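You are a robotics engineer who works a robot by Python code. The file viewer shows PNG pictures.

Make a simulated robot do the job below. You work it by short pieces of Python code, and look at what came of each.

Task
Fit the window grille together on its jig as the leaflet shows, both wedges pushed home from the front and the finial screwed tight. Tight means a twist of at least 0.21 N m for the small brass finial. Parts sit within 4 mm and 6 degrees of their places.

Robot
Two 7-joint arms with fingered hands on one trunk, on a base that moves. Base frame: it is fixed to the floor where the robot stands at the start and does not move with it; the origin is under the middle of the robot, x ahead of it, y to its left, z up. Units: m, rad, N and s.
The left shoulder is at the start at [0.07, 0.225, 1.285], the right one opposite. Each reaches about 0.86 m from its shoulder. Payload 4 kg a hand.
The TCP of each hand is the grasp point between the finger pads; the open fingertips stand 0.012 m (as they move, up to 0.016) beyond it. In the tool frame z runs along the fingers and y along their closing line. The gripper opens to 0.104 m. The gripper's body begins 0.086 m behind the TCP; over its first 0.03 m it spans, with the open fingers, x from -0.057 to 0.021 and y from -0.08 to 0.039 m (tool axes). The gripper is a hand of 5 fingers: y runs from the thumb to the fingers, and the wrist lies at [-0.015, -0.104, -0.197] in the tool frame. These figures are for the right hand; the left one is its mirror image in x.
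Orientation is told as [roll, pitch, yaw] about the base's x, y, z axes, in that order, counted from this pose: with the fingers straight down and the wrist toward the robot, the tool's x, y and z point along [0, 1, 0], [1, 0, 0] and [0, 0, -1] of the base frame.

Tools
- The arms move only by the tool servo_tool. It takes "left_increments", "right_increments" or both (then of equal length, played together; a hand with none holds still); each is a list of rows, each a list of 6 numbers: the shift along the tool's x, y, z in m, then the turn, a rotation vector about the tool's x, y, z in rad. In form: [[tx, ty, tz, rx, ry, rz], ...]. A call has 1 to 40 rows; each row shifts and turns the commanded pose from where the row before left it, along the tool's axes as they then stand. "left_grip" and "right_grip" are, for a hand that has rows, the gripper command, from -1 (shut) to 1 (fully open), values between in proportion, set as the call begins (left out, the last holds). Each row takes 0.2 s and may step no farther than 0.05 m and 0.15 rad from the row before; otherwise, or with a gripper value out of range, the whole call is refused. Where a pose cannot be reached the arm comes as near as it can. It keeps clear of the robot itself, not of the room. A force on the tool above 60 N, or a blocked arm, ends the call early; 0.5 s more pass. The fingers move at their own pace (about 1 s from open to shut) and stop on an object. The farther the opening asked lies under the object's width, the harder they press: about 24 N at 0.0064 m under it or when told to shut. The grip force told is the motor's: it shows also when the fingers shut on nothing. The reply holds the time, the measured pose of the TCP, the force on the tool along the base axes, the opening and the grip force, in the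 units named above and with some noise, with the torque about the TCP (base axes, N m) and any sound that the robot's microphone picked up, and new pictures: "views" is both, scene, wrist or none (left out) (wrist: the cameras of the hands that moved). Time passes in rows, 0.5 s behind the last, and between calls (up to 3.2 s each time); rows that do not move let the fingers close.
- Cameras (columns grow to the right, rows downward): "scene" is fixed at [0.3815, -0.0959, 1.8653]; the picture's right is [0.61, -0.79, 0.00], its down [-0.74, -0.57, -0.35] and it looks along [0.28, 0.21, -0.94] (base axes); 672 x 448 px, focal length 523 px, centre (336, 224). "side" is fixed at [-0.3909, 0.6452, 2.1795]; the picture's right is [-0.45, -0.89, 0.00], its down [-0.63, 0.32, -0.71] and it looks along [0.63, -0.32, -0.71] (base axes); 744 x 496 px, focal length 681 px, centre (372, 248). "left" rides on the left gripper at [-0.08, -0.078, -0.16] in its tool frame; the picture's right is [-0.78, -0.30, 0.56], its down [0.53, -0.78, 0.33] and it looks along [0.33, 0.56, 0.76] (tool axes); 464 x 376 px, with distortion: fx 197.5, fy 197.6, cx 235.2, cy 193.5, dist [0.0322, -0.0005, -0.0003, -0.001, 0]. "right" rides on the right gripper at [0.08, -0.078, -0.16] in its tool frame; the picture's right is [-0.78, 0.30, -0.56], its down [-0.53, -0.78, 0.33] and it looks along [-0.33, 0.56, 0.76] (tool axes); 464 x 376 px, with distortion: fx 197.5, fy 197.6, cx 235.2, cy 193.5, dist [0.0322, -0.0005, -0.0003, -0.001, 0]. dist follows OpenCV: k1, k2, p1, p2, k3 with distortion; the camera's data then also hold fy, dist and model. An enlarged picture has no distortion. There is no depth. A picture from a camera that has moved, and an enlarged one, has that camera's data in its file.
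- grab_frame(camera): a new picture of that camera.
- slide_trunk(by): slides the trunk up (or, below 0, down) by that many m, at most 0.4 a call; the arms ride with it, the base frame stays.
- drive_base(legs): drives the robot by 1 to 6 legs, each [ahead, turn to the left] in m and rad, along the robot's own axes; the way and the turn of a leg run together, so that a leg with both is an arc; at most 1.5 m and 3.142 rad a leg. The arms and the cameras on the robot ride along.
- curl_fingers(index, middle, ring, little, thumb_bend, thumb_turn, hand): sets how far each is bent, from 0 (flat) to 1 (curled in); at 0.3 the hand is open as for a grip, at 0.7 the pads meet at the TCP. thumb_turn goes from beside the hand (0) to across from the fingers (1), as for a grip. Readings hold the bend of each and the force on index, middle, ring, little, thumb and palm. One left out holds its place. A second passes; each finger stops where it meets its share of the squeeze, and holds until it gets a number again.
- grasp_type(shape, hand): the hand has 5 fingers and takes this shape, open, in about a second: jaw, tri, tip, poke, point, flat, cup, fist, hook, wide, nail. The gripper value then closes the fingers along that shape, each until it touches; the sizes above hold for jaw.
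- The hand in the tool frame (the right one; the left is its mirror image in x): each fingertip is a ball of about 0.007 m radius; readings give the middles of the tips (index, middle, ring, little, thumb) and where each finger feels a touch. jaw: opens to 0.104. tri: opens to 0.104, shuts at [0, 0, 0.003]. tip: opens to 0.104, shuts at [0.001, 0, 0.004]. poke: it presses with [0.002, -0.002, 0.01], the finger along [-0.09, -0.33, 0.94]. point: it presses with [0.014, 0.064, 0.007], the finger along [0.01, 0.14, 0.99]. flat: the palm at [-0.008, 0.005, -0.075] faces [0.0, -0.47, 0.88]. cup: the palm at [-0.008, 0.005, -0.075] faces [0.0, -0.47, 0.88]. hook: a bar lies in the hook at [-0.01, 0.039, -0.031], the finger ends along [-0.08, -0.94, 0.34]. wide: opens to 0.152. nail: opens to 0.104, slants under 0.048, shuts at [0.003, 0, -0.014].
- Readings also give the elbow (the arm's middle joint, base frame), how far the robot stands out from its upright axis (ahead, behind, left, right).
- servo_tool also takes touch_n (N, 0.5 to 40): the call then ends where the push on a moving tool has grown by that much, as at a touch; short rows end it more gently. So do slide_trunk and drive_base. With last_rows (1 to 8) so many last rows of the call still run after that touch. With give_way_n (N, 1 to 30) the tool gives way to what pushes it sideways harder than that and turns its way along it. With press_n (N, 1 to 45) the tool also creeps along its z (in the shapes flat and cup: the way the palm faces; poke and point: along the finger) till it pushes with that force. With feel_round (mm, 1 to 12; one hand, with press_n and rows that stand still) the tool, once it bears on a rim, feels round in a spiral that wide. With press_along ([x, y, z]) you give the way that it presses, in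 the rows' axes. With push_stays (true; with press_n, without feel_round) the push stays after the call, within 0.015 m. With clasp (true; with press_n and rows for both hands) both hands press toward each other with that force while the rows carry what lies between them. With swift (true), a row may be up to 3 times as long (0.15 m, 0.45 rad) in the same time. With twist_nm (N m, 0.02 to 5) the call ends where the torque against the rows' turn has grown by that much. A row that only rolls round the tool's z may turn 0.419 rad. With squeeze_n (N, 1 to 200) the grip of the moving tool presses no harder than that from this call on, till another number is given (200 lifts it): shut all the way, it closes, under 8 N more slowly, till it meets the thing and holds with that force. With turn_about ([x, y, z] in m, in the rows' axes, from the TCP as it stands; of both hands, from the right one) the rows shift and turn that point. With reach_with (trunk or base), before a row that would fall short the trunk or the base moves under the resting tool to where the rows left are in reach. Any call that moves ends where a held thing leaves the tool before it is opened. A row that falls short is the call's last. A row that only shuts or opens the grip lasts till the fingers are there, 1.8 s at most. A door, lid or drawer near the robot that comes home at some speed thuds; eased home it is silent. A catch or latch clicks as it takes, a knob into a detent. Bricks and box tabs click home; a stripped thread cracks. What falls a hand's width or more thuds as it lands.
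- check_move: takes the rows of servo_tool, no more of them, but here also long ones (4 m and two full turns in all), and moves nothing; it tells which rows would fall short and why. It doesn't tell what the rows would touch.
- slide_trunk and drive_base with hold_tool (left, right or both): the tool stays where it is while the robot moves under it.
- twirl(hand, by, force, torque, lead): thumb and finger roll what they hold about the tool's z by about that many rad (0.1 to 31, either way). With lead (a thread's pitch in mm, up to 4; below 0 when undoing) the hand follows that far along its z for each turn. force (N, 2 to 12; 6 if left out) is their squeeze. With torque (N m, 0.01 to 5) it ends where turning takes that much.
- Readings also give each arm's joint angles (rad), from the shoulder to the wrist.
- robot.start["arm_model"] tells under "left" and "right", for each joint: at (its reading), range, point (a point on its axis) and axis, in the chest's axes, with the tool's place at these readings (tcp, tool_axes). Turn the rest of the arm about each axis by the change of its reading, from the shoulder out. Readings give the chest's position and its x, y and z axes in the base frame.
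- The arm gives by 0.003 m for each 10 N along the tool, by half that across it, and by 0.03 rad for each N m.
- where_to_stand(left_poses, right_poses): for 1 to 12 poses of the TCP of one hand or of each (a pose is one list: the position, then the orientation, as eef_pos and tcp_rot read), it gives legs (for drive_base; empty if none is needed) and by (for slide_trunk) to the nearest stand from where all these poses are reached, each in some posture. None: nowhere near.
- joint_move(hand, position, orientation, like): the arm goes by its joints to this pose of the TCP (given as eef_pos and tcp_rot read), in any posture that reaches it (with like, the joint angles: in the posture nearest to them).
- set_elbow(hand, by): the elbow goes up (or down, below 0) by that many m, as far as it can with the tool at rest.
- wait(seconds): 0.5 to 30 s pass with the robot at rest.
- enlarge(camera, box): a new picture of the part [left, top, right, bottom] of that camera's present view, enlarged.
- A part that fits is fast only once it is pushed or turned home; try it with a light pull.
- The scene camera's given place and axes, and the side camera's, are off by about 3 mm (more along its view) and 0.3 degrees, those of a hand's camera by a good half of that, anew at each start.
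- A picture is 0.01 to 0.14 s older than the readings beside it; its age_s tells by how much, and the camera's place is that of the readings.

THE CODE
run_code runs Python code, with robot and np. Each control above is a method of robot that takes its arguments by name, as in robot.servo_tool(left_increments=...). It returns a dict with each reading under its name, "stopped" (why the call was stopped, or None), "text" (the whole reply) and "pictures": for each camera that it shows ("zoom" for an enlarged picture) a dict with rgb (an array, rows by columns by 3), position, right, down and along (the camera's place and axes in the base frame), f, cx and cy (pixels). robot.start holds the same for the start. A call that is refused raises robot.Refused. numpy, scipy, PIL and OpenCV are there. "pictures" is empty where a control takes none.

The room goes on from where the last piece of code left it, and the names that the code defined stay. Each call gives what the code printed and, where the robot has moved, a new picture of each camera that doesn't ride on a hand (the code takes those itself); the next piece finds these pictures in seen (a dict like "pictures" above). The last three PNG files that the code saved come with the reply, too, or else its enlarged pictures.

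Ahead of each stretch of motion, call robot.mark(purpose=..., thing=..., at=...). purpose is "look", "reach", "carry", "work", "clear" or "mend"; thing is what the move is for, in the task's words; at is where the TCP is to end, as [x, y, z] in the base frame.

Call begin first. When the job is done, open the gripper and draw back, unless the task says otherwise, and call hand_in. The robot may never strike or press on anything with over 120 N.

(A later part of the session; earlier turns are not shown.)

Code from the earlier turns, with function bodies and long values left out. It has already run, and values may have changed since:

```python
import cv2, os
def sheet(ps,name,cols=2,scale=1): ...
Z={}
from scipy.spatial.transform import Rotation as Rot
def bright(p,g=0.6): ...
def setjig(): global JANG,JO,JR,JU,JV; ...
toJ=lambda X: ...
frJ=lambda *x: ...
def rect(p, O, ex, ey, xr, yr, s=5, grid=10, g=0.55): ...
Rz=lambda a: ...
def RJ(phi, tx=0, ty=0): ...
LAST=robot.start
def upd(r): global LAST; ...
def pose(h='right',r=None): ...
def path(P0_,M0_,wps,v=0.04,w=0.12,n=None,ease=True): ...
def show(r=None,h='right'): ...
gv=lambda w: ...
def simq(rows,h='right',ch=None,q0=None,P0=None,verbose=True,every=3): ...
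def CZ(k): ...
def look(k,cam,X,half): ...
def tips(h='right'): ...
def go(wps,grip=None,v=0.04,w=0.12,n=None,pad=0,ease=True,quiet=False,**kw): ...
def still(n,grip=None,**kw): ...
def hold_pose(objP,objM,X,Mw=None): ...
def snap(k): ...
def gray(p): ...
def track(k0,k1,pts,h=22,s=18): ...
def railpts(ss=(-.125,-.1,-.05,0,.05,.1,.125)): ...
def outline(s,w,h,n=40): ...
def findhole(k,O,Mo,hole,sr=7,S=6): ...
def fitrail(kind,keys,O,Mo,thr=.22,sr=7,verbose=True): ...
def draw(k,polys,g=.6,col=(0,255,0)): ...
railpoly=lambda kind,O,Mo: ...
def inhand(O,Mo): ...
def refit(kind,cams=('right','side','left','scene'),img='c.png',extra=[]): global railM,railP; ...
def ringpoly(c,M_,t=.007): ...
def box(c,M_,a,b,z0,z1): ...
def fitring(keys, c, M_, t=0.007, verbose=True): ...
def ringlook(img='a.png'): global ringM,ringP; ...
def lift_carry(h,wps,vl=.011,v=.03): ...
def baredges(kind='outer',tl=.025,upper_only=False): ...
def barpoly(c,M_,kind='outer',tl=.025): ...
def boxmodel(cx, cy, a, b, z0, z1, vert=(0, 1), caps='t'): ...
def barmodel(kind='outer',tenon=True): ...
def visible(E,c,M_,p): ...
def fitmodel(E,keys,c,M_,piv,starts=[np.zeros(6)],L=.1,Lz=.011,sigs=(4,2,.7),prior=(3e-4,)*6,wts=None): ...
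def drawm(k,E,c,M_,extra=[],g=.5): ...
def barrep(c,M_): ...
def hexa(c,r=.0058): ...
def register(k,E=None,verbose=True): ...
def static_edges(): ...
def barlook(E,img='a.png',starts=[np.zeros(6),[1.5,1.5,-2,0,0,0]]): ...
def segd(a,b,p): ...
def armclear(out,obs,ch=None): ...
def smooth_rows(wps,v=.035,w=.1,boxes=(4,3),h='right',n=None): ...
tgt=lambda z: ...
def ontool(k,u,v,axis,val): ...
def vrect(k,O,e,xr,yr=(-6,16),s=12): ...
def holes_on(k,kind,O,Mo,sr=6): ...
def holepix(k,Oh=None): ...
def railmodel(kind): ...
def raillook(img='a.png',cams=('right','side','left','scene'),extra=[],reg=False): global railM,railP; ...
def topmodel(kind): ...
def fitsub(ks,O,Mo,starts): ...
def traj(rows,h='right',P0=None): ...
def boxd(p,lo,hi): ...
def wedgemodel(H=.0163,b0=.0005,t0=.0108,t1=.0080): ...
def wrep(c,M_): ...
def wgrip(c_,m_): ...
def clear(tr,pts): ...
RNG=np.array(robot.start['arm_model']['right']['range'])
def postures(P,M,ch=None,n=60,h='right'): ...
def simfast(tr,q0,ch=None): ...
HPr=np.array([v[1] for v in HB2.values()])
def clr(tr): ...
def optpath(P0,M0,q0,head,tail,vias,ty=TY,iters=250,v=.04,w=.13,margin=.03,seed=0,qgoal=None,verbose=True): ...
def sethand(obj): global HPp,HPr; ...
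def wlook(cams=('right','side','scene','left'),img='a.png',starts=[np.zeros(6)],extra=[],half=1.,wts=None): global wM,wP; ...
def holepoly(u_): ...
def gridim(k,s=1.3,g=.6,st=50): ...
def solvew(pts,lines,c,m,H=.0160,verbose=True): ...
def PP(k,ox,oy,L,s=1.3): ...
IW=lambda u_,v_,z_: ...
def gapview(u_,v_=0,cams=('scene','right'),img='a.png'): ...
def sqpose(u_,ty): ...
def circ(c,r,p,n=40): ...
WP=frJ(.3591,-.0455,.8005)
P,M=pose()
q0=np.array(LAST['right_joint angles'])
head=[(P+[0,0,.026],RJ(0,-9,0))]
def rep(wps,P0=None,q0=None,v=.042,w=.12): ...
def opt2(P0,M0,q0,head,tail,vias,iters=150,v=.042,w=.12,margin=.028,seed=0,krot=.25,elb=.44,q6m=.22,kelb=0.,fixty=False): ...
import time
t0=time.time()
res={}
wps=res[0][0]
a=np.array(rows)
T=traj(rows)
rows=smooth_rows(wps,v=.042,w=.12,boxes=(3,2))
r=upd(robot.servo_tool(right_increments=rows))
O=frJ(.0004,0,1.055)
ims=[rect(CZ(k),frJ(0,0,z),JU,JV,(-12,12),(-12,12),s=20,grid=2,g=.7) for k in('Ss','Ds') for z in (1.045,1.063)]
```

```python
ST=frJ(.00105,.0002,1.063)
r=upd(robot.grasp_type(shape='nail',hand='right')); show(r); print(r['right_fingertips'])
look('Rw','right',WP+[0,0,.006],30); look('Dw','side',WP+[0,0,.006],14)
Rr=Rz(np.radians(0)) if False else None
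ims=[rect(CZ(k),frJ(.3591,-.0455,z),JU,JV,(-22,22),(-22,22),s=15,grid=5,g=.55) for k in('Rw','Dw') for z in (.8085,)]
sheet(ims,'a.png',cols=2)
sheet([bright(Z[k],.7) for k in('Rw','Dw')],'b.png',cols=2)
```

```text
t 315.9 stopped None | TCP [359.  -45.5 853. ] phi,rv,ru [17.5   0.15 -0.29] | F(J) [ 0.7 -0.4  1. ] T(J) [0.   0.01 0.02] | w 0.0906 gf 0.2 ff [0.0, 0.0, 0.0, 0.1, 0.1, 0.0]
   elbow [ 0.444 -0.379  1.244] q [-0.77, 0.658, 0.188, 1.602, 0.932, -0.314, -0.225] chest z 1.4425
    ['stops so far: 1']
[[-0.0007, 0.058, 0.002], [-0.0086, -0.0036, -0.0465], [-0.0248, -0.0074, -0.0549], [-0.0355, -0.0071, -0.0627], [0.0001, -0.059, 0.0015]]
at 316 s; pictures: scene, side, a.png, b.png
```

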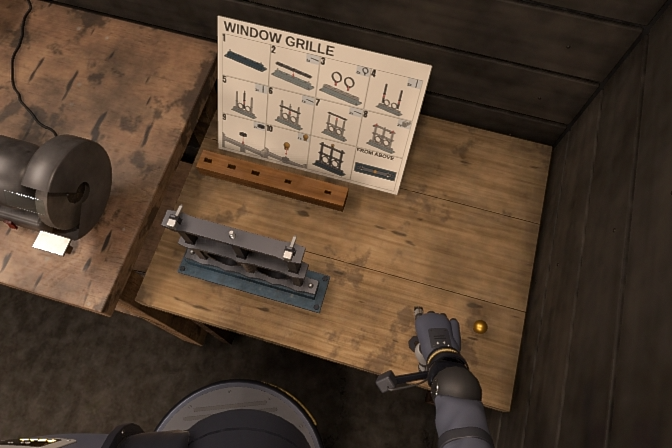

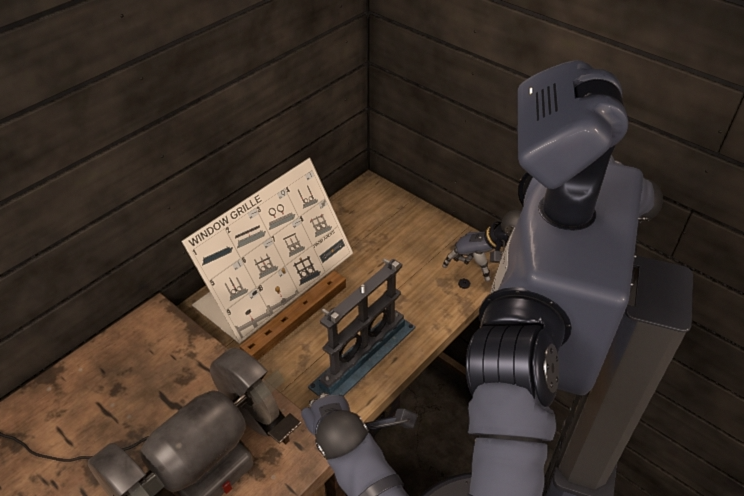

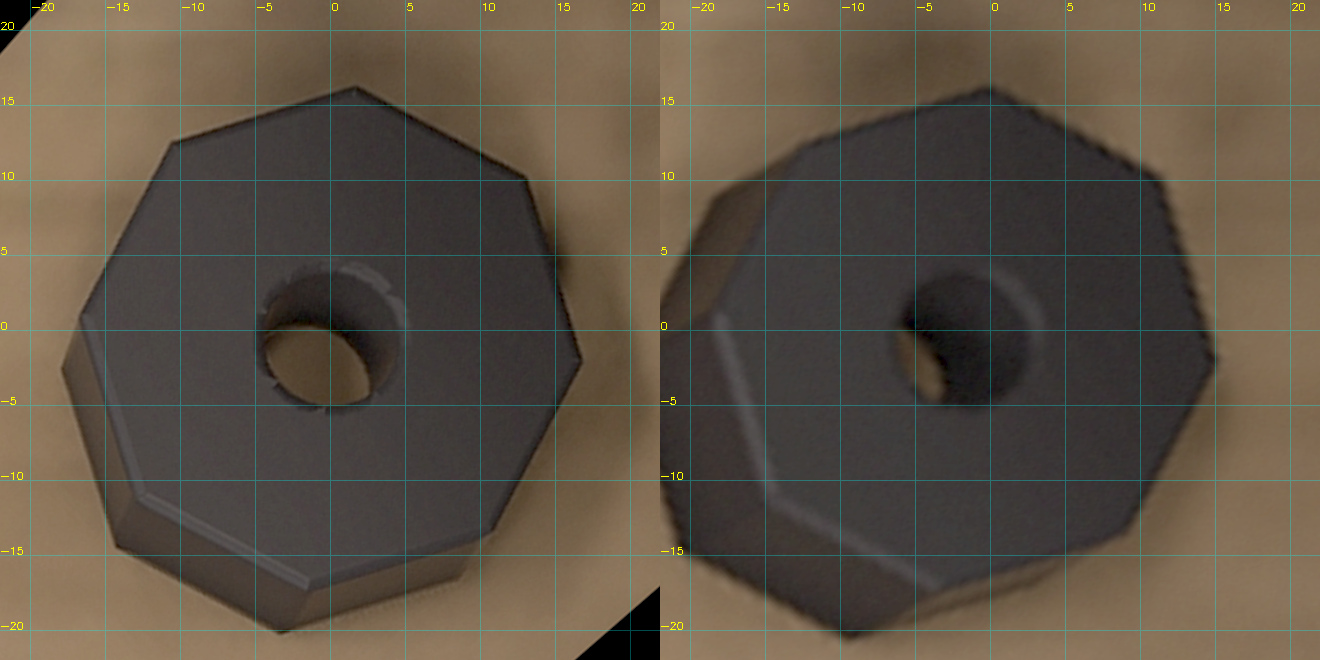

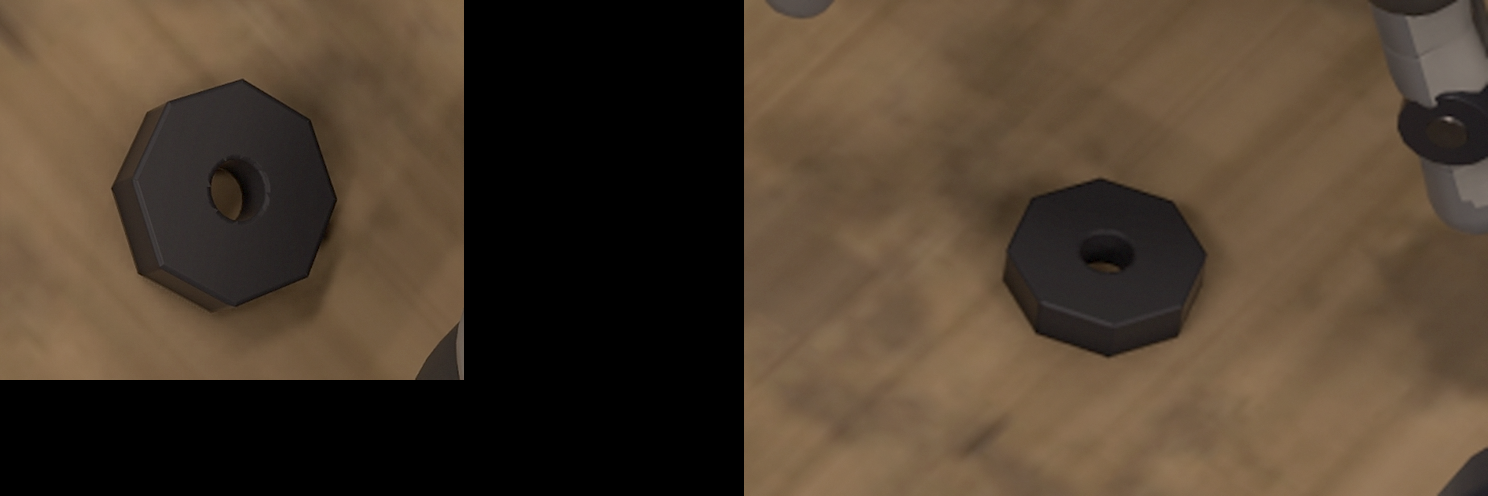

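```python
WP=frJ(.3590,-.0460,.8005)
r=go([(WP+[0,0,.017]-RJ(17.3)@np.array([.001,0,0]),RJ(17.3))],grip=gv(.042),v=.012,pad=1)
print(r['right_fingertips']); print([(toJ(t)*1000).round(1) for t in tips()])
look('Rw','right',WP+[0,0,.006],50); look('Dw','side',WP+[0,0,.006],16)
sheet([bright(Z[k],.7) for k in('Rw','Dw')],'b.png',cols=2)
sheet([rect(CZ('Rw'),frJ(.3591,-.0455,.8075),JU,JV,(-32,32),(-32,32),s=12,grid=5,g=.55)],'a.png',cols=1)
```

```text
t 320.1 stopped None | TCP [360.  -44.1 817.6] phi,rv,ru [17.04 -0.24  0.37] | F(J) [ 0.8 -0.3  0.3] T(J) [-0.01 -0.04  0.03] | w 0.0421 gf 0.0 ff [0.0, 0.1, 0.0, 0.0, 0.1, 0.0]
   elbow [ 0.438 -0.364  1.229] q [-0.682, 0.667, 0.07, 1.461, 0.983, -0.208, -0.276] chest z 1.4425
    ["right joints allow a turn about the tool's z of: [0.873, 0.0]", 'stops so far: 1']
[[0.0007, 0.0284, -0.0143], [-0.0088, -0.0033, -0.0481], [-0.0257, -0.0072, -0.0559], [-0.0367, -0.008, -0.062], [0.0019, -0.0276, -0.0154]]
[array([350.9, -17.3, 832. ]), array([369.1, -45. , 865.7]), array([386.4, -43.8, 873.6]), array([397.1, -41.4, 879.8]), array([366.2, -71.2, 832.9])]
at 320 s; pictures: scene, side, b.png, a.png
```

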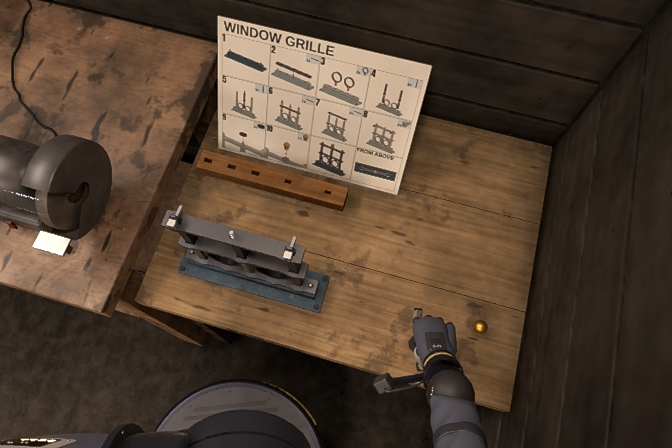

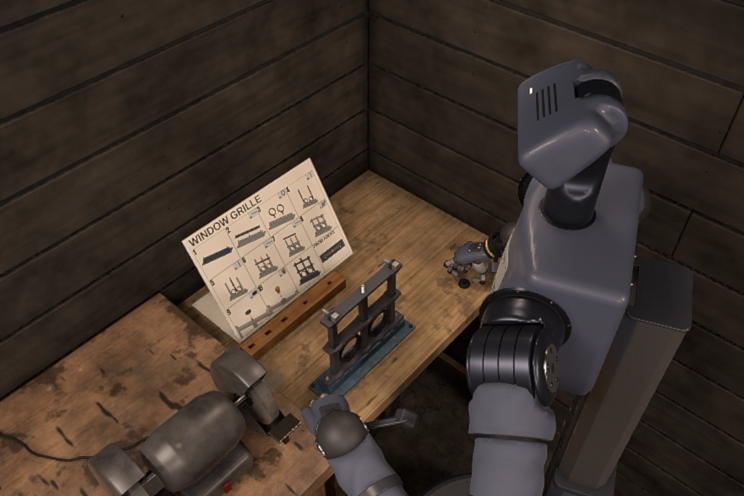

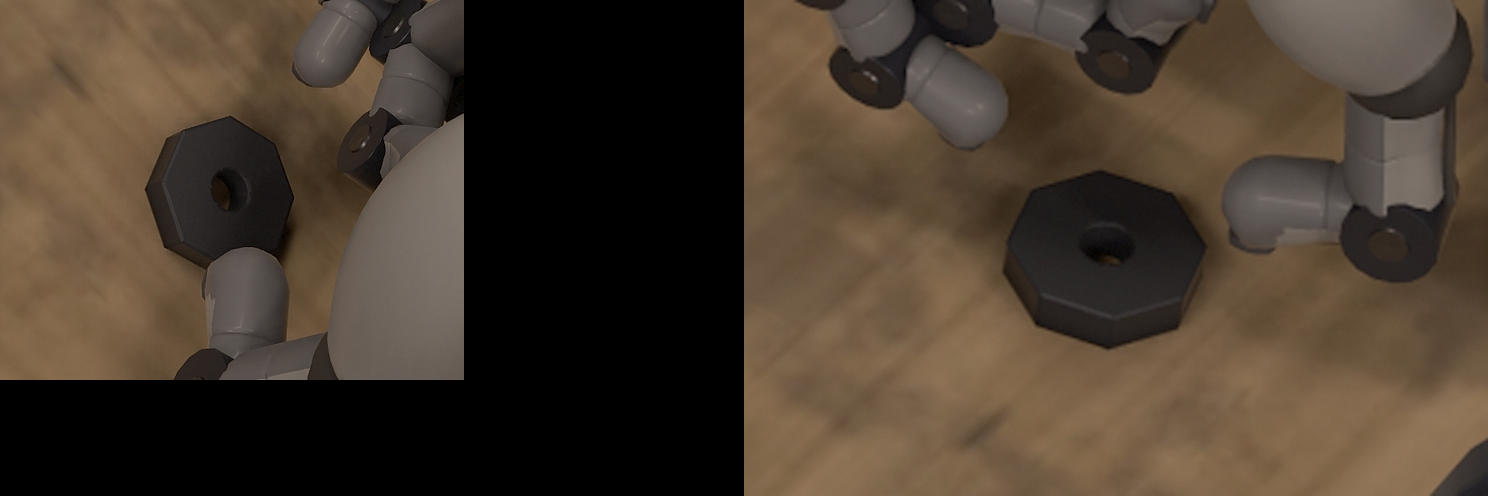

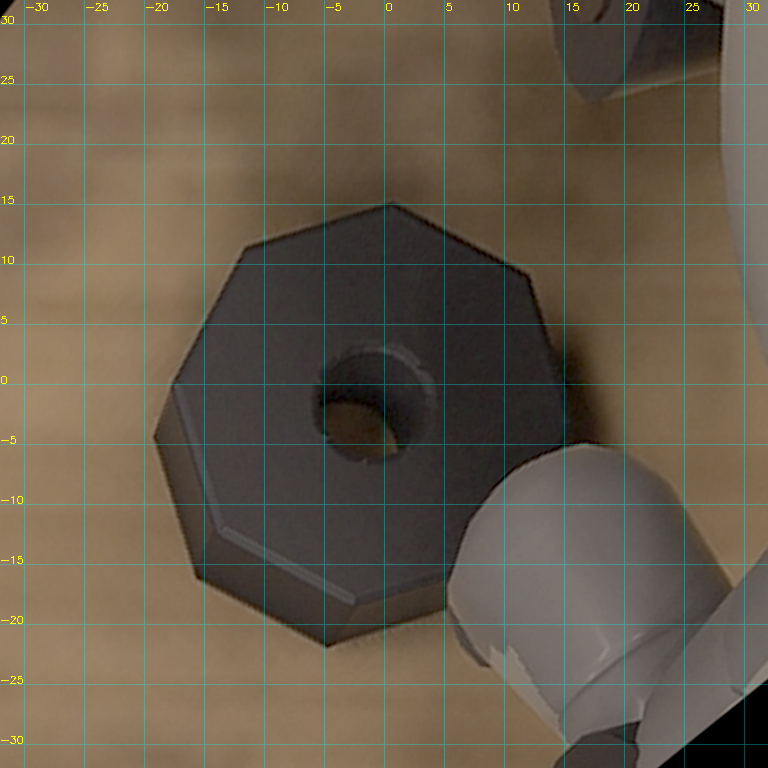

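```python
P,M=pose()
tgt=P+JR@[-.0003,-.0021,0]; tgt[2]=.7985
r=go([(tgt,RJ(17.3))],v=.008)
print([(toJ(t)*1000).round(1) for t in tips()])
r=still(5,press_n=3); print(r['text'][:400]); print([(toJ(t)*1000).round(1) for t in tips()],r.get('right_touch'))
r=still(7,grip=-1,squeeze_n=5,press_n=3); print([(toJ(t)*1000).round(1) for t in tips()],r.get('right_touch'),r['right_fingertips'])
look('Rw','right',WP+[0,0,.006],50); look('Dw','side',WP+[0,0,.006],16)
sheet([bright(Z[k],.7) for k in('Rw','Dw')],'b.png',cols=2)
```

```text
t 321.5 stopped None | TCP [360.3 -47.7 796.7] phi,rv,ru [17.39  0.05 -0.02] | F(J) [-0.  -0.3 -0.2] T(J) [ 0.02 -0.03 -0.01] | w 0.0422 gf 0.1 ff [0.0, 0.1, 0.0, 0.0, 0.0, 0.0]
   elbow [ 0.441 -0.347  1.226] q [-0.63, 0.712, -0.049, 1.375, 1.061, -0.126, -0.298] chest z 1.4425
    ["right joints allow a turn about the tool's z of: [0.873, 0.0]", 'stops so far: 1']
[array([351.2, -20.9, 810.2]), array([369.5, -49.1, 843.5]), array([387. , -46.9, 852.6]), array([397.7, -44.3, 858.7]), array([367.4, -76.1, 811.1])]
t 322.6 stopped None | TCP [358.8 -46.6 792.7] phi,rv,ru [17.39  0.05 -0.02] | F(J) [0.2 0.1 2.1] T(J) [ 0.07  0.02 -0.01] | w 0.0423 gf 0.0 ff [2.2, 0.1, 0.0, 0.1, 0.0, 0.1]
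   elbow [ 0.446 -0.338  1.23 ] q [-0.613, 0.724, -0.08, 1.354, 1.082, -0.103, -0.302] chest z 1.4426
    ["right joints allow a turn about the tool's z of: [0.873, 0.0]", 'stops so far: 1']
t: 322.6
left_eef_pos: [0.1572, 0.4294, 1.1248]
left_tcp_rot: [0.003, 0.001, -0.198]
left_wrist_force: [0.1, -0.1, 0.6]
left_mean force: [-0.09, -0.12, -0.12]
left_ft_torque: [0.0, 0.0, 0.04]
left_width: 0.1037
left_grip_force: 0.1
left_shape: jaw
left_bend: [0.3, 0.3, 0.3, 0.3, 0.3, 0.97]
left_finger forces: [0.0, 0.0, 0.0, 0.0, 0.0, 0.1]
left_fingertips: [[-0.006, 0.0576, 0.0028], [0.0115, 0.059
[array([349. , -20.1, 806.6]), array([368.1, -47.9, 839.5]), array([385.5, -45.7, 848.6]), array([396.2, -43.2, 854.7]), array([365.9, -74.9, 807.1])] [[0.0052, 0.0255, -0.0054], None, None, None, None]
t 324.8 stopped None | TCP [361.4 -47.8 792.4] phi,rv,ru [17.39  0.05 -0.02] | F(J) [ 0.4 -1.6  3.6] T(J) [ 0.01  0.03 -0.02] | w 0.0263 gf 5.3 ff [6.8, 0.0, 0.0, 0.0, 6.3, 0.0]
   elbow [ 0.446 -0.338  1.23 ] q [-0.614, 0.724, -0.084, 1.353, 1.082, -0.101, -0.302] chest z 1.4425
    ["right joints allow a turn about the tool's z of: [0.873, 0.0]", 'stops so far: 1']
[array([353.3, -33. , 806.2]), array([371.5, -48.3, 848.5]), array([387.8, -46.8, 854.6]), array([397.5, -44.4, 860.7]), array([366.7, -71. , 807.4])] [[0.0019, 0.0132, -0.0104], None, None, None, [0.0016, -0.019, -0.0133]] [[0.0033, 0.0166, -0.0138], [-0.0094, -0.0035, -0.0561], [-0.0254, -0.0069, -0.0622], [-0.0354, -0.0075, -0.0683], [0.0019, -0.0237, -0.015]]
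at 325 s; pictures: scene, side, b.png
```

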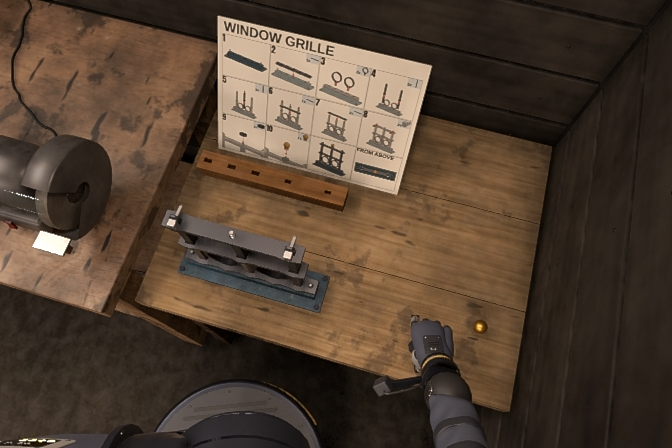

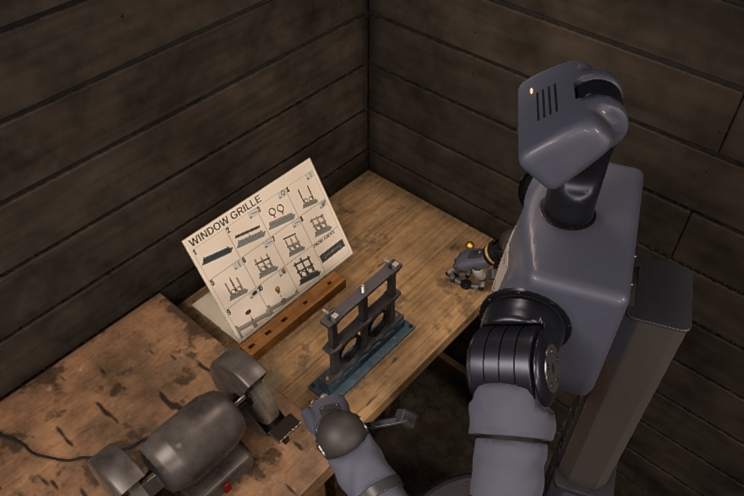

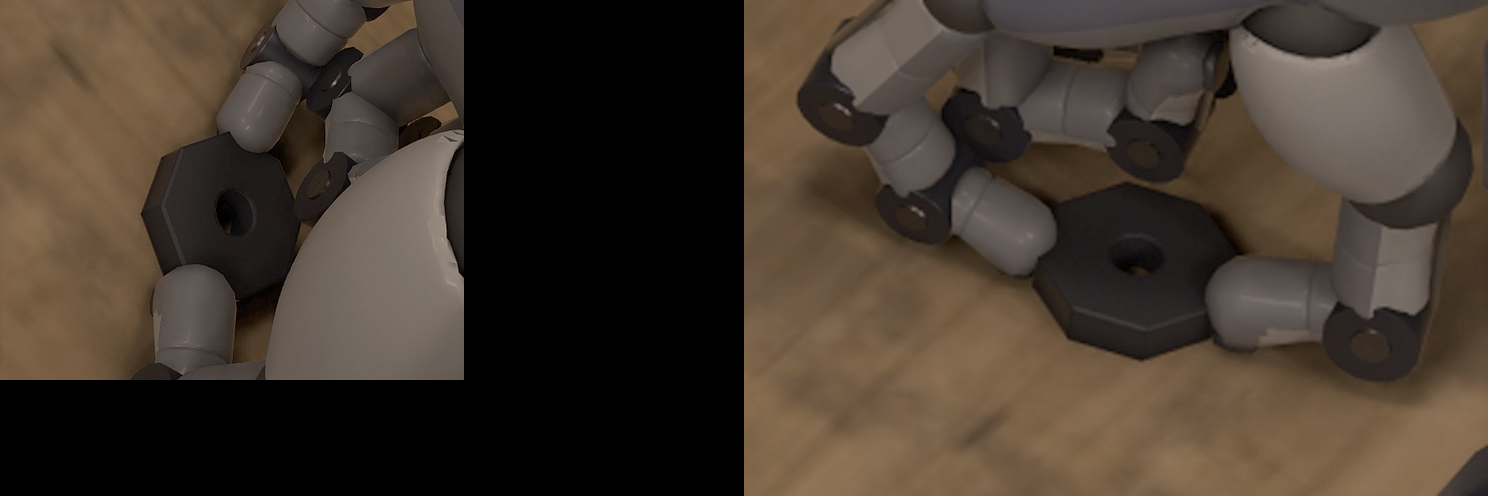

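```python
robot.mark(purpose='carry',thing='washer',at=(ST+[0,0,-.027]).tolist())
r=upd(robot.servo_tool(right_increments=[[0,0,-.004,0,0,0]]+[[0,0,-.008,0,0,0]]*4)); show(r)
print(r.get('right_touch'),r['right_fingertips'])
P,M=pose(); Xc=P+M@np.array([.002,-.003,-.01])
look('Rw','right',Xc,50); look('Dw','side',Xc,16)
sheet([bright(Z[k],.6) for k in('Rw','Dw')],'b.png',cols=2)
```

```text
t 326.2 stopped None | TCP [360.4 -48.8 828.9] phi,rv,ru [17.39  0.02 -0.13] | F(J) [ 0.1  0.1 -0.4] T(J) [-0.03  0.01 -0.01] | w 0.0258 gf 4.9 ff [4.5, 0.0, 0.1, 0.0, 4.5, 0.0]
   elbow [ 0.444 -0.368  1.237] q [-0.719, 0.674, 0.101, 1.51, 0.967, -0.234, -0.251] chest z 1.4425
    ["right joints allow a turn about the tool's z of: [0.873, 0.0]", 'stops so far: 1']
[[0.0019, 0.0116, -0.0129], None, None, None, [0.0025, -0.0179, -0.0149]] [[0.0033, 0.0166, -0.0138], [-0.0092, -0.0035, -0.0568], [-0.0255, -0.0068, -0.0639], [-0.037, -0.0064, -0.0701], [0.0019, -0.0237, -0.015]]
at 326 s; pictures: scene, side, b.png
```

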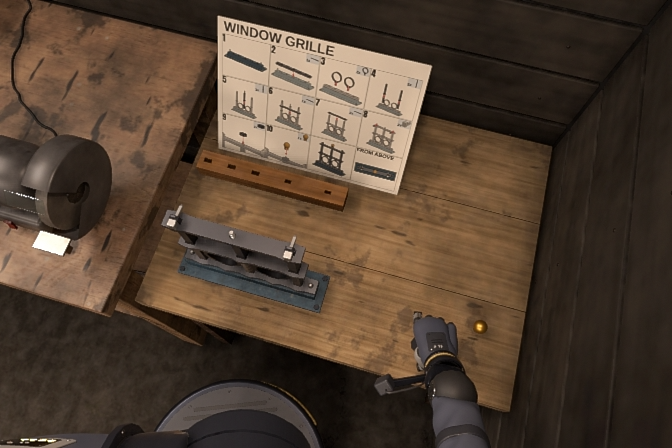

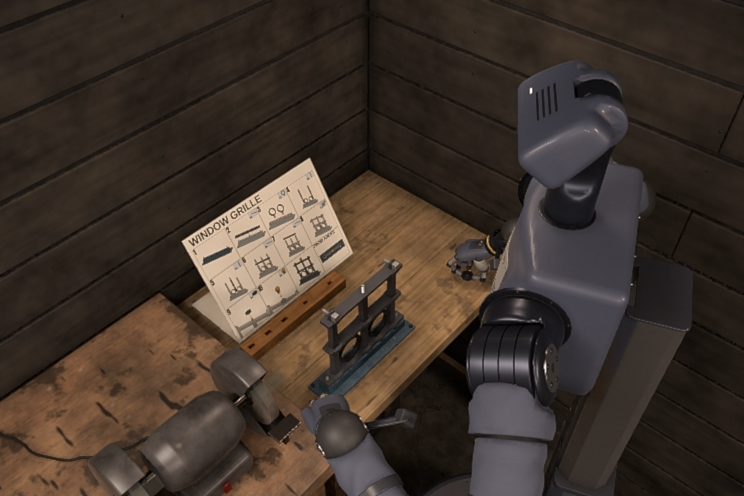

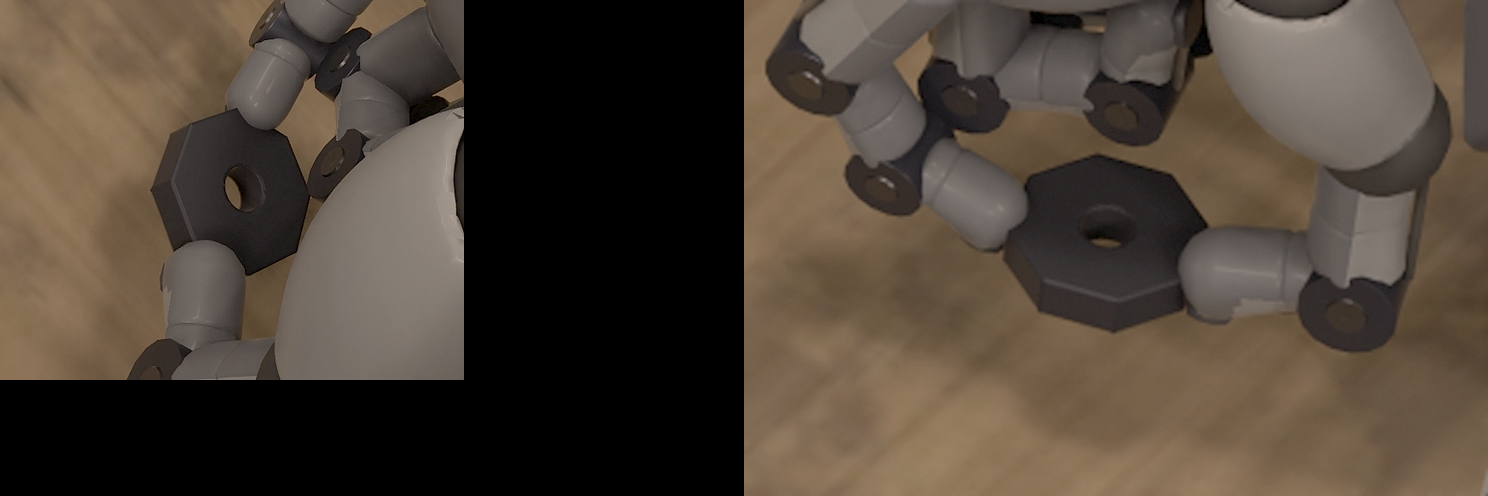

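```python
look('Rw2','right',Xc,50)
a=np.asarray(Z['Rw']['rgb']).astype(float); b=np.asarray(Z['Rw2']['rgb']).astype(float)
sheet([bright(Z['Rw'],.5),bright(Z['Rw2'],.5),{'rgb':np.clip(128+4*(a-b),0,255).astype(np.uint8)}],'a.png',cols=3)
```

```text
at 326 s; pictures: a.png
```

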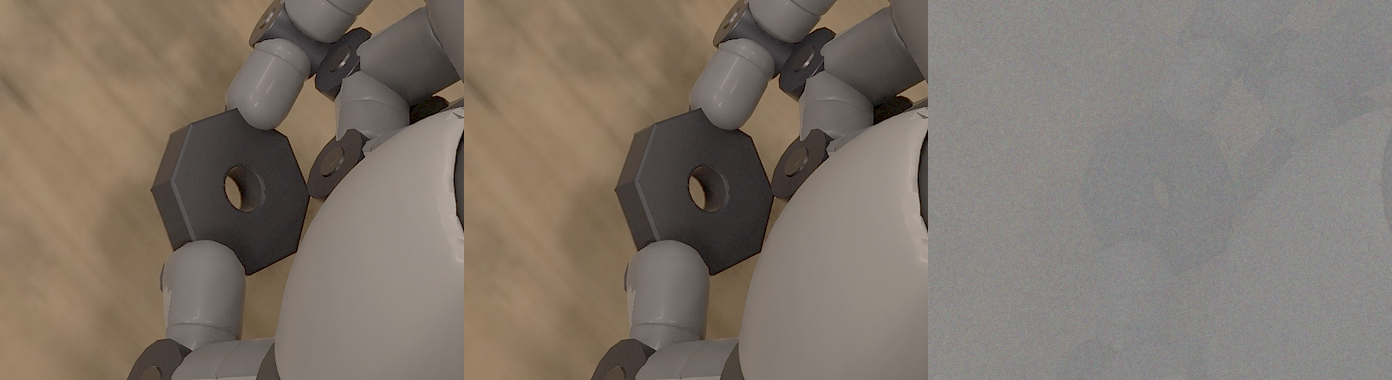

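```python
def prism(R,z0,z1,n=8,inner=False,caps='tb',vert=True):
    E=[]; A=np.arange(n+1)*2*np.pi/n; V=np.c_[R*np.cos(A),R*np.sin(A)]; sg=-1 if inner else 1
    N=[[sg*np.cos(a+np.pi/n),sg*np.sin(a+np.pi/n),0] for a in A[:-1]]
    for i in range(n):
        if 't' in caps: E.append(([*V[i],z1],[*V[i+1],z1],N[i],[0,0,1]))
        if 'b' in caps: E.append(([*V[i],z0],[*V[i+1],z0],N[i],[0,0,-1]))
        if vert: E.append(([*V[i],z0],[*V[i],z1],N[i],N[i-1]))
    return E
EO=prism(.0168,-.007,0)+prism(.0049,-.007,0,n=10,inner=True,caps='t',vert=False)
P,M=pose()
c0=P+M@np.array([.002,-.003,-.015]); M0=JR@Rot.from_euler('z',-5.2,degrees=True).as_matrix()
look('Rw','right',Xc,36)
def wash_fit(keys,c0,M0,**k):
    c,Mo,f=fitmodel(EO,keys,c0,M0,[0,0,0],L=.017,Lz=.017,**k); P,M=pose()
    print(keys,'f',round(f,3),'J',(toJ(c)*1000).round(1),'rot',Rot.from_matrix(JR.T@Mo).as_euler('xyz',degrees=True).round(1),'tool',(M.T@(c-P)*1000).round(1))
    return c,Mo
out=[]
for keys in (['Rw'],['Dw'],['Rw','Dw']):
    c,Mo=wash_fit(keys,c0,M0,starts=[np.zeros(6),np.array([0,0,-2,0,0,0.]),np.array([1,-1,0,0,0,0.])],prior=(3e-4,3e-4,3e-3 if len(keys)==1 else 3e-4,3e-4,3e-4,3e-4)); out.append((c,Mo))
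sheet([drawm('Rw',EO,*out[0]),drawm('Dw',EO,*out[1]),drawm('Rw',EO,*out[2]),drawm('Dw',EO,*out[2])],'a.png',cols=2)
```

```text
['Rw'] f -0.603 J [359.4 -52.7 843.5] rot [-2.4 -2.2 -5. ] tool [  2.1  -3.4 -14.5]
['Dw'] f -0.602 J [358.  -51.5 843.9] rot [-0.4 -1.8 -4.7] tool [  3.2  -1.8 -15. ]
['Rw', 'Dw'] f -1.065 J [360.3 -50.3 840.9] rot [-2.5 -2.1 -5.2] tool [  0.6  -1.4 -12. ]
at 326 s; pictures: a.png
```

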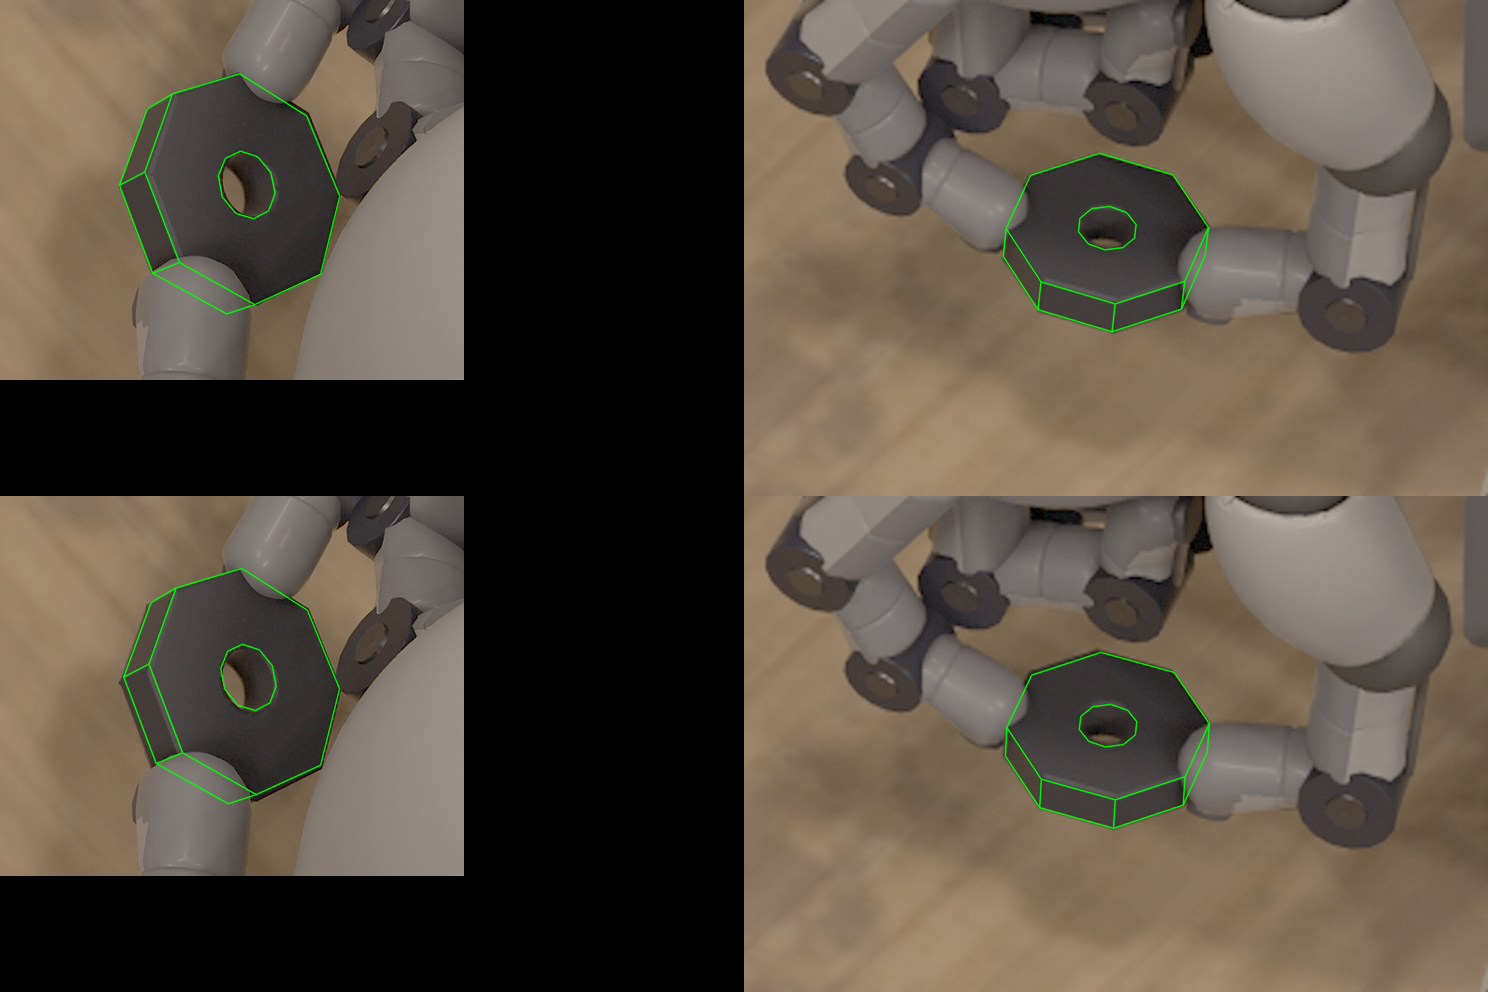

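```python
P,M=pose(); q0=np.array(LAST['right_joint angles'])
wP=M.T@(out[0][0]-P); wM=M.T@JR@Rot.from_euler('xyz',[-1.5,-2,-5],degrees=True).as_matrix()
Ph,Mh=hold_pose(wP,wM,ST+[0,0,.007+.006])
print(toJ(Ph)*1000)
tail=[(Ph+JR@[.004,.001,.022],Mh),(Ph,Mh)]
wps,info=opt2(P,M,q0,[],tail,[[.29,.01,.96,18,2],[.15,.06,1.10,20,4]],iters=200,v=.034,elb=.452,q6m=.2,krot=.4)
rows=smooth_rows(wps,v=.034,w=.1,boxes=(4,3)); print(len(rows)); o=simq(rows,every=2); print(clr(traj(rows))[0].round(3))
print(robot.check_move(right_increments=rows)['text'])
```

```text
[   1.2093    4.4813 1061.5414]
0.703 [[0.262, 0.007, 0.953, 19.547, -0.039], [0.11, 0.066, 1.101, 20.624, -0.057]] {'L': 0.539, 'rot': 0.11, 'n': 16, 'err': 0.0001, 'mg': array([0.42, 0.73, 2.2 , 0.2 , 2.01, 0.46, 2.51]), 'q6': 0.37, 'elb': 0.432, 'clr': 0.001, 'hu': 0.438, 'q': array([-0.061,  0.328, -0.362,  2.254,  0.005, -1.445,  0.49 ])}
21
   0 tcp [ 0.359 -0.048  0.831] elb [ 0.443 -0.369  1.237] umax 0.49 sw 97 q [-0.73  0.67  0.11  1.52  0.96 -0.24 -0.25] err 0.0
   2 tcp [ 0.345 -0.039  0.85 ] elb [ 0.434 -0.38   1.231] umax 0.494 sw 89 q [-0.73  0.62  0.19  1.61  0.87 -0.35 -0.21] err 0.0
   4 tcp [ 0.313 -0.02   0.891] elb [ 0.421 -0.389  1.22 ] umax 0.5 sw 76 q [-0.71  0.56  0.27  1.78  0.72 -0.54 -0.11] err 0.0
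   6 tcp [0.273 0.002 0.941] elb [ 0.409 -0.382  1.206] umax 0.502 sw 63 q [-0.65  0.53  0.3   1.95  0.61 -0.76 -0.01] err 0.0
   8 tcp [0.23  0.024 0.993] elb [ 0.4   -0.356  1.191] umax 0.5 sw 53 q [-0.54  0.53  0.28  2.1   0.53 -0.98  0.11] err 0.0
   10 tcp [0.186 0.045 1.046] elb [ 0.387 -0.311  1.175] umax 0.49 sw 44 q [-0.36  0.55  0.2   2.2   0.48 -1.21  0.21] err 0.0
   12 tcp [0.138 0.058 1.084] elb [ 0.362 -0.263  1.161] umax 0.47 sw 37 q [-0.17  0.54  0.07  2.25  0.41 -1.4   0.3 ] err 0.0
   14 tcp [0.082 0.049 1.096] elb [ 0.327 -0.241  1.147] umax 0.437 sw 31 q [-0.05  0.47 -0.09  2.28  0.28 -1.51  0.38] err 0.0
   16 tcp [0.03  0.023 1.085] elb [ 0.296 -0.25   1.133] umax 0.398 sw 24 q [-0.03  0.37 -0.26  2.29  0.12 -1.51  0.44] err 0.0
   18 tcp [0.005 0.007 1.068] elb [ 0.283 -0.264  1.127] umax 0.376 sw 20 q [-0.06  0.32 -0.34  2.27  0.02 -1.47  0.47] err 0.0
   20 tcp [0.001 0.004 1.062] elb [ 0.282 -0.268  1.126] umax 0.372 sw 20 q [-0.07  0.31 -0.35  2.25  0.   -1.44  0.47] err 0.0
[ 0.017  0.024  0.036  0.055  0.078  0.102  0.118  0.112  0.093  0.08   0.061  0.044  0.034  0.022  0.022  0.016  0.005 -0.003 -0.002 -0.    -0.   ]
every row is in reach
right fingertips at the last pose, as now bent (base frame): [[0.522, 0.228, 1.076], [0.515, 0.204, 1.118], [0.524, 0.19, 1.124], [0.533, 0.181, 1.13], [0.493, 0.199, 1.075]]
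at 326 s; pictures: scene, side
```

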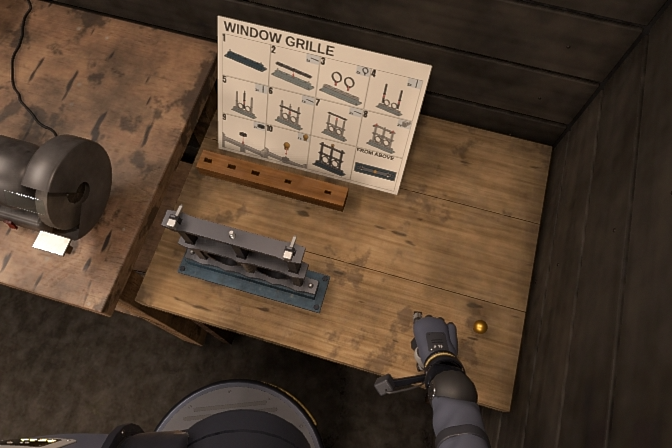

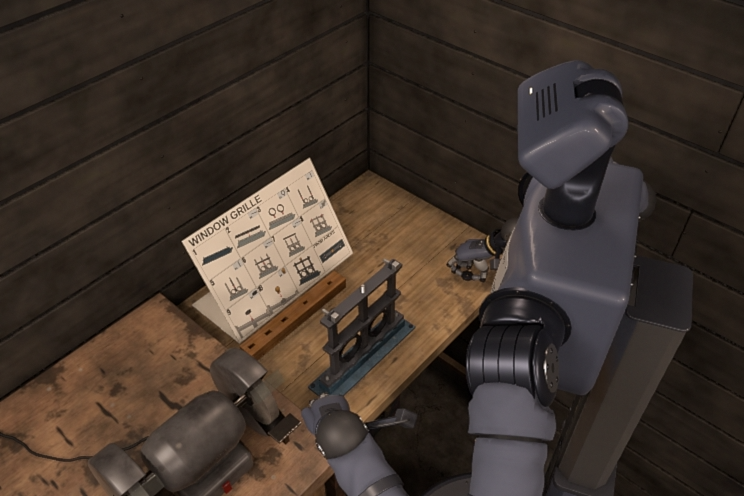

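```python
r=upd(robot.servo_tool(right_increments=rows)); show(r); print(r.get('right_touch'))
P,M=pose(); Xc=P+M@wP
look('Rw','right',Xc-[0,0,.008],40); look('Dw','side',Xc-[0,0,.008],14); look('Lw','left',Xc-[0,0,.008],20)
out=[]
for keys in (['Rw'],['Dw'],['Lw'],['Dw','Lw']):
    c,Mo=wash_fit(keys,Xc,M@wM,starts=[np.zeros(6)],prior=(3e-4,3e-4,3e-3 if len(keys)==1 else 3e-4,3e-4,3e-4,3e-4)); out.append((c,Mo))
t_=np.linspace(0,2*np.pi,25); ring=lambda c,r: np.array(c)+r*np.c_[np.cos(t_),np.sin(t_),0*t_]
stud=[ring(ST,.003),ring(frJ(.0001,-.0001,1.045),.0055)]
sheet([drawm(k,EO,*o_,extra=stud) for k,o_ in zip(('Rw','Dw','Lw'),out)],'a.png',cols=2)
```

```text
t 330.7 stopped None | TCP [   0.6    6.8 1060. ] phi,rv,ru [22.44  2.24  1.06] | F(J) [ 0.4  0.2 -0.9] T(J) [-0.02  0.02  0.  ] | w 0.0258 gf 4.6 ff [4.9, 0.0, 0.0, 0.1, 5.0, 0.0]
   elbow [ 0.277 -0.266  1.124] q [-0.058, 0.307, -0.346, 2.244, 0.01, -1.449, 0.468] chest z 1.4425
    ["right joints allow a turn about the tool's z of: [1.047, -4.363]", 'stops so far: 1']
[[0.0015, 0.0117, -0.0112], None, None, None, [0.0022, -0.0181, -0.0138]]
['Rw'] f -0.619 J [   1.7    2.2 1074. ] rot [0.  0.7 1.4] tool [  1.1  -4.3 -14.1]
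['Dw'] f -0.6 J [   1.     2.8 1074.4] rot [0.2 0.8 1.8] tool [  1.5  -3.4 -14.5]
['Lw'] f -0.538 J [   2.8    5.6 1074.5] rot [0.6 0.8 1.7] tool [ -1.1  -1.5 -14.6]
['Dw', 'Lw'] f -1.143 J [  -0.7    1.2 1077.1] rot [0.3 1.1 2.1] tool [  3.9  -4.1 -17.1]
at 331 s; pictures: scene, side, a.png
```

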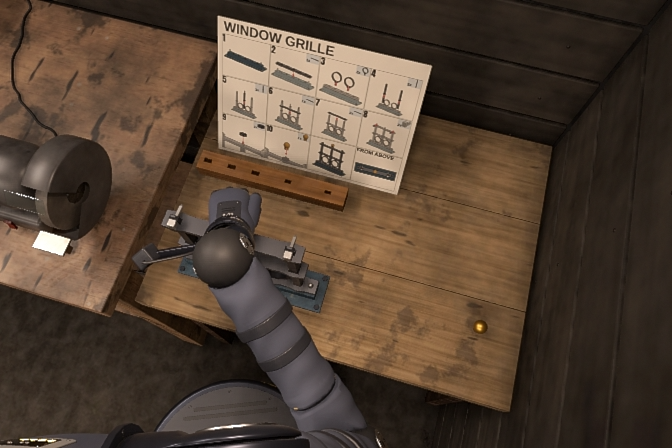

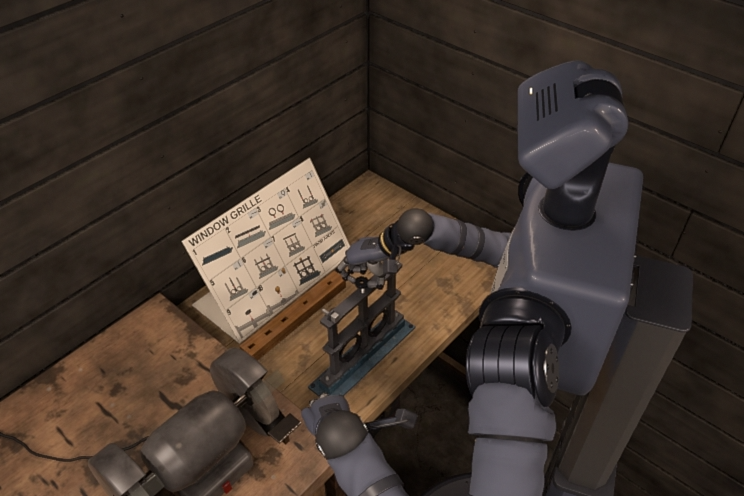

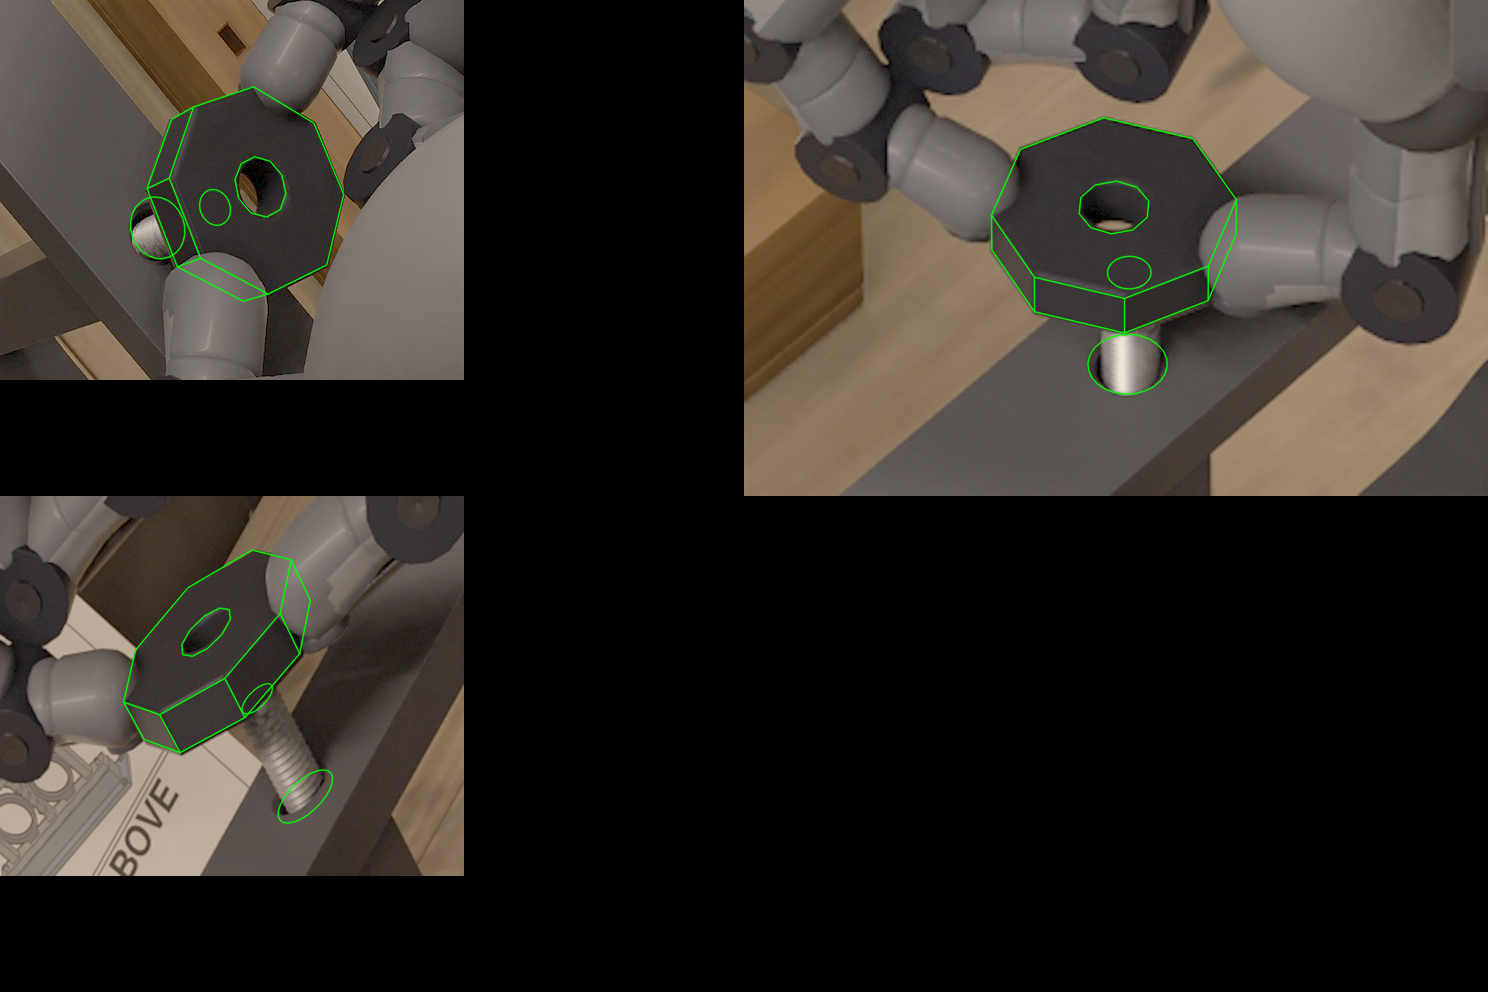

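```python
ims=[]
for k in ('Rw','Dw','Lw'):
    im=rect(CZ(k),frJ(0,0,1.045),JU,JV,(-16,16),(-16,16),s=18,grid=2,g=.55)
    cv2.circle(im['rgb'],(int(16.1*18),int(16.1*18)),int(5.55*18),(0,255,0),1,cv2.LINE_AA); ims.append(im)
sheet(ims,'a.png',cols=3)
for k in ('Rw','Dw','Lw'): print(k,(toJ(np.array(CZ(k)['position']))*1000).round(1))
```

```text
Rw [ -36.4 -102.5 1222.6]
Dw [-734.4 -675.  2182.2]
Lw [-303.2 -350.9 1285.7]
at 331 s; pictures: a.png
```

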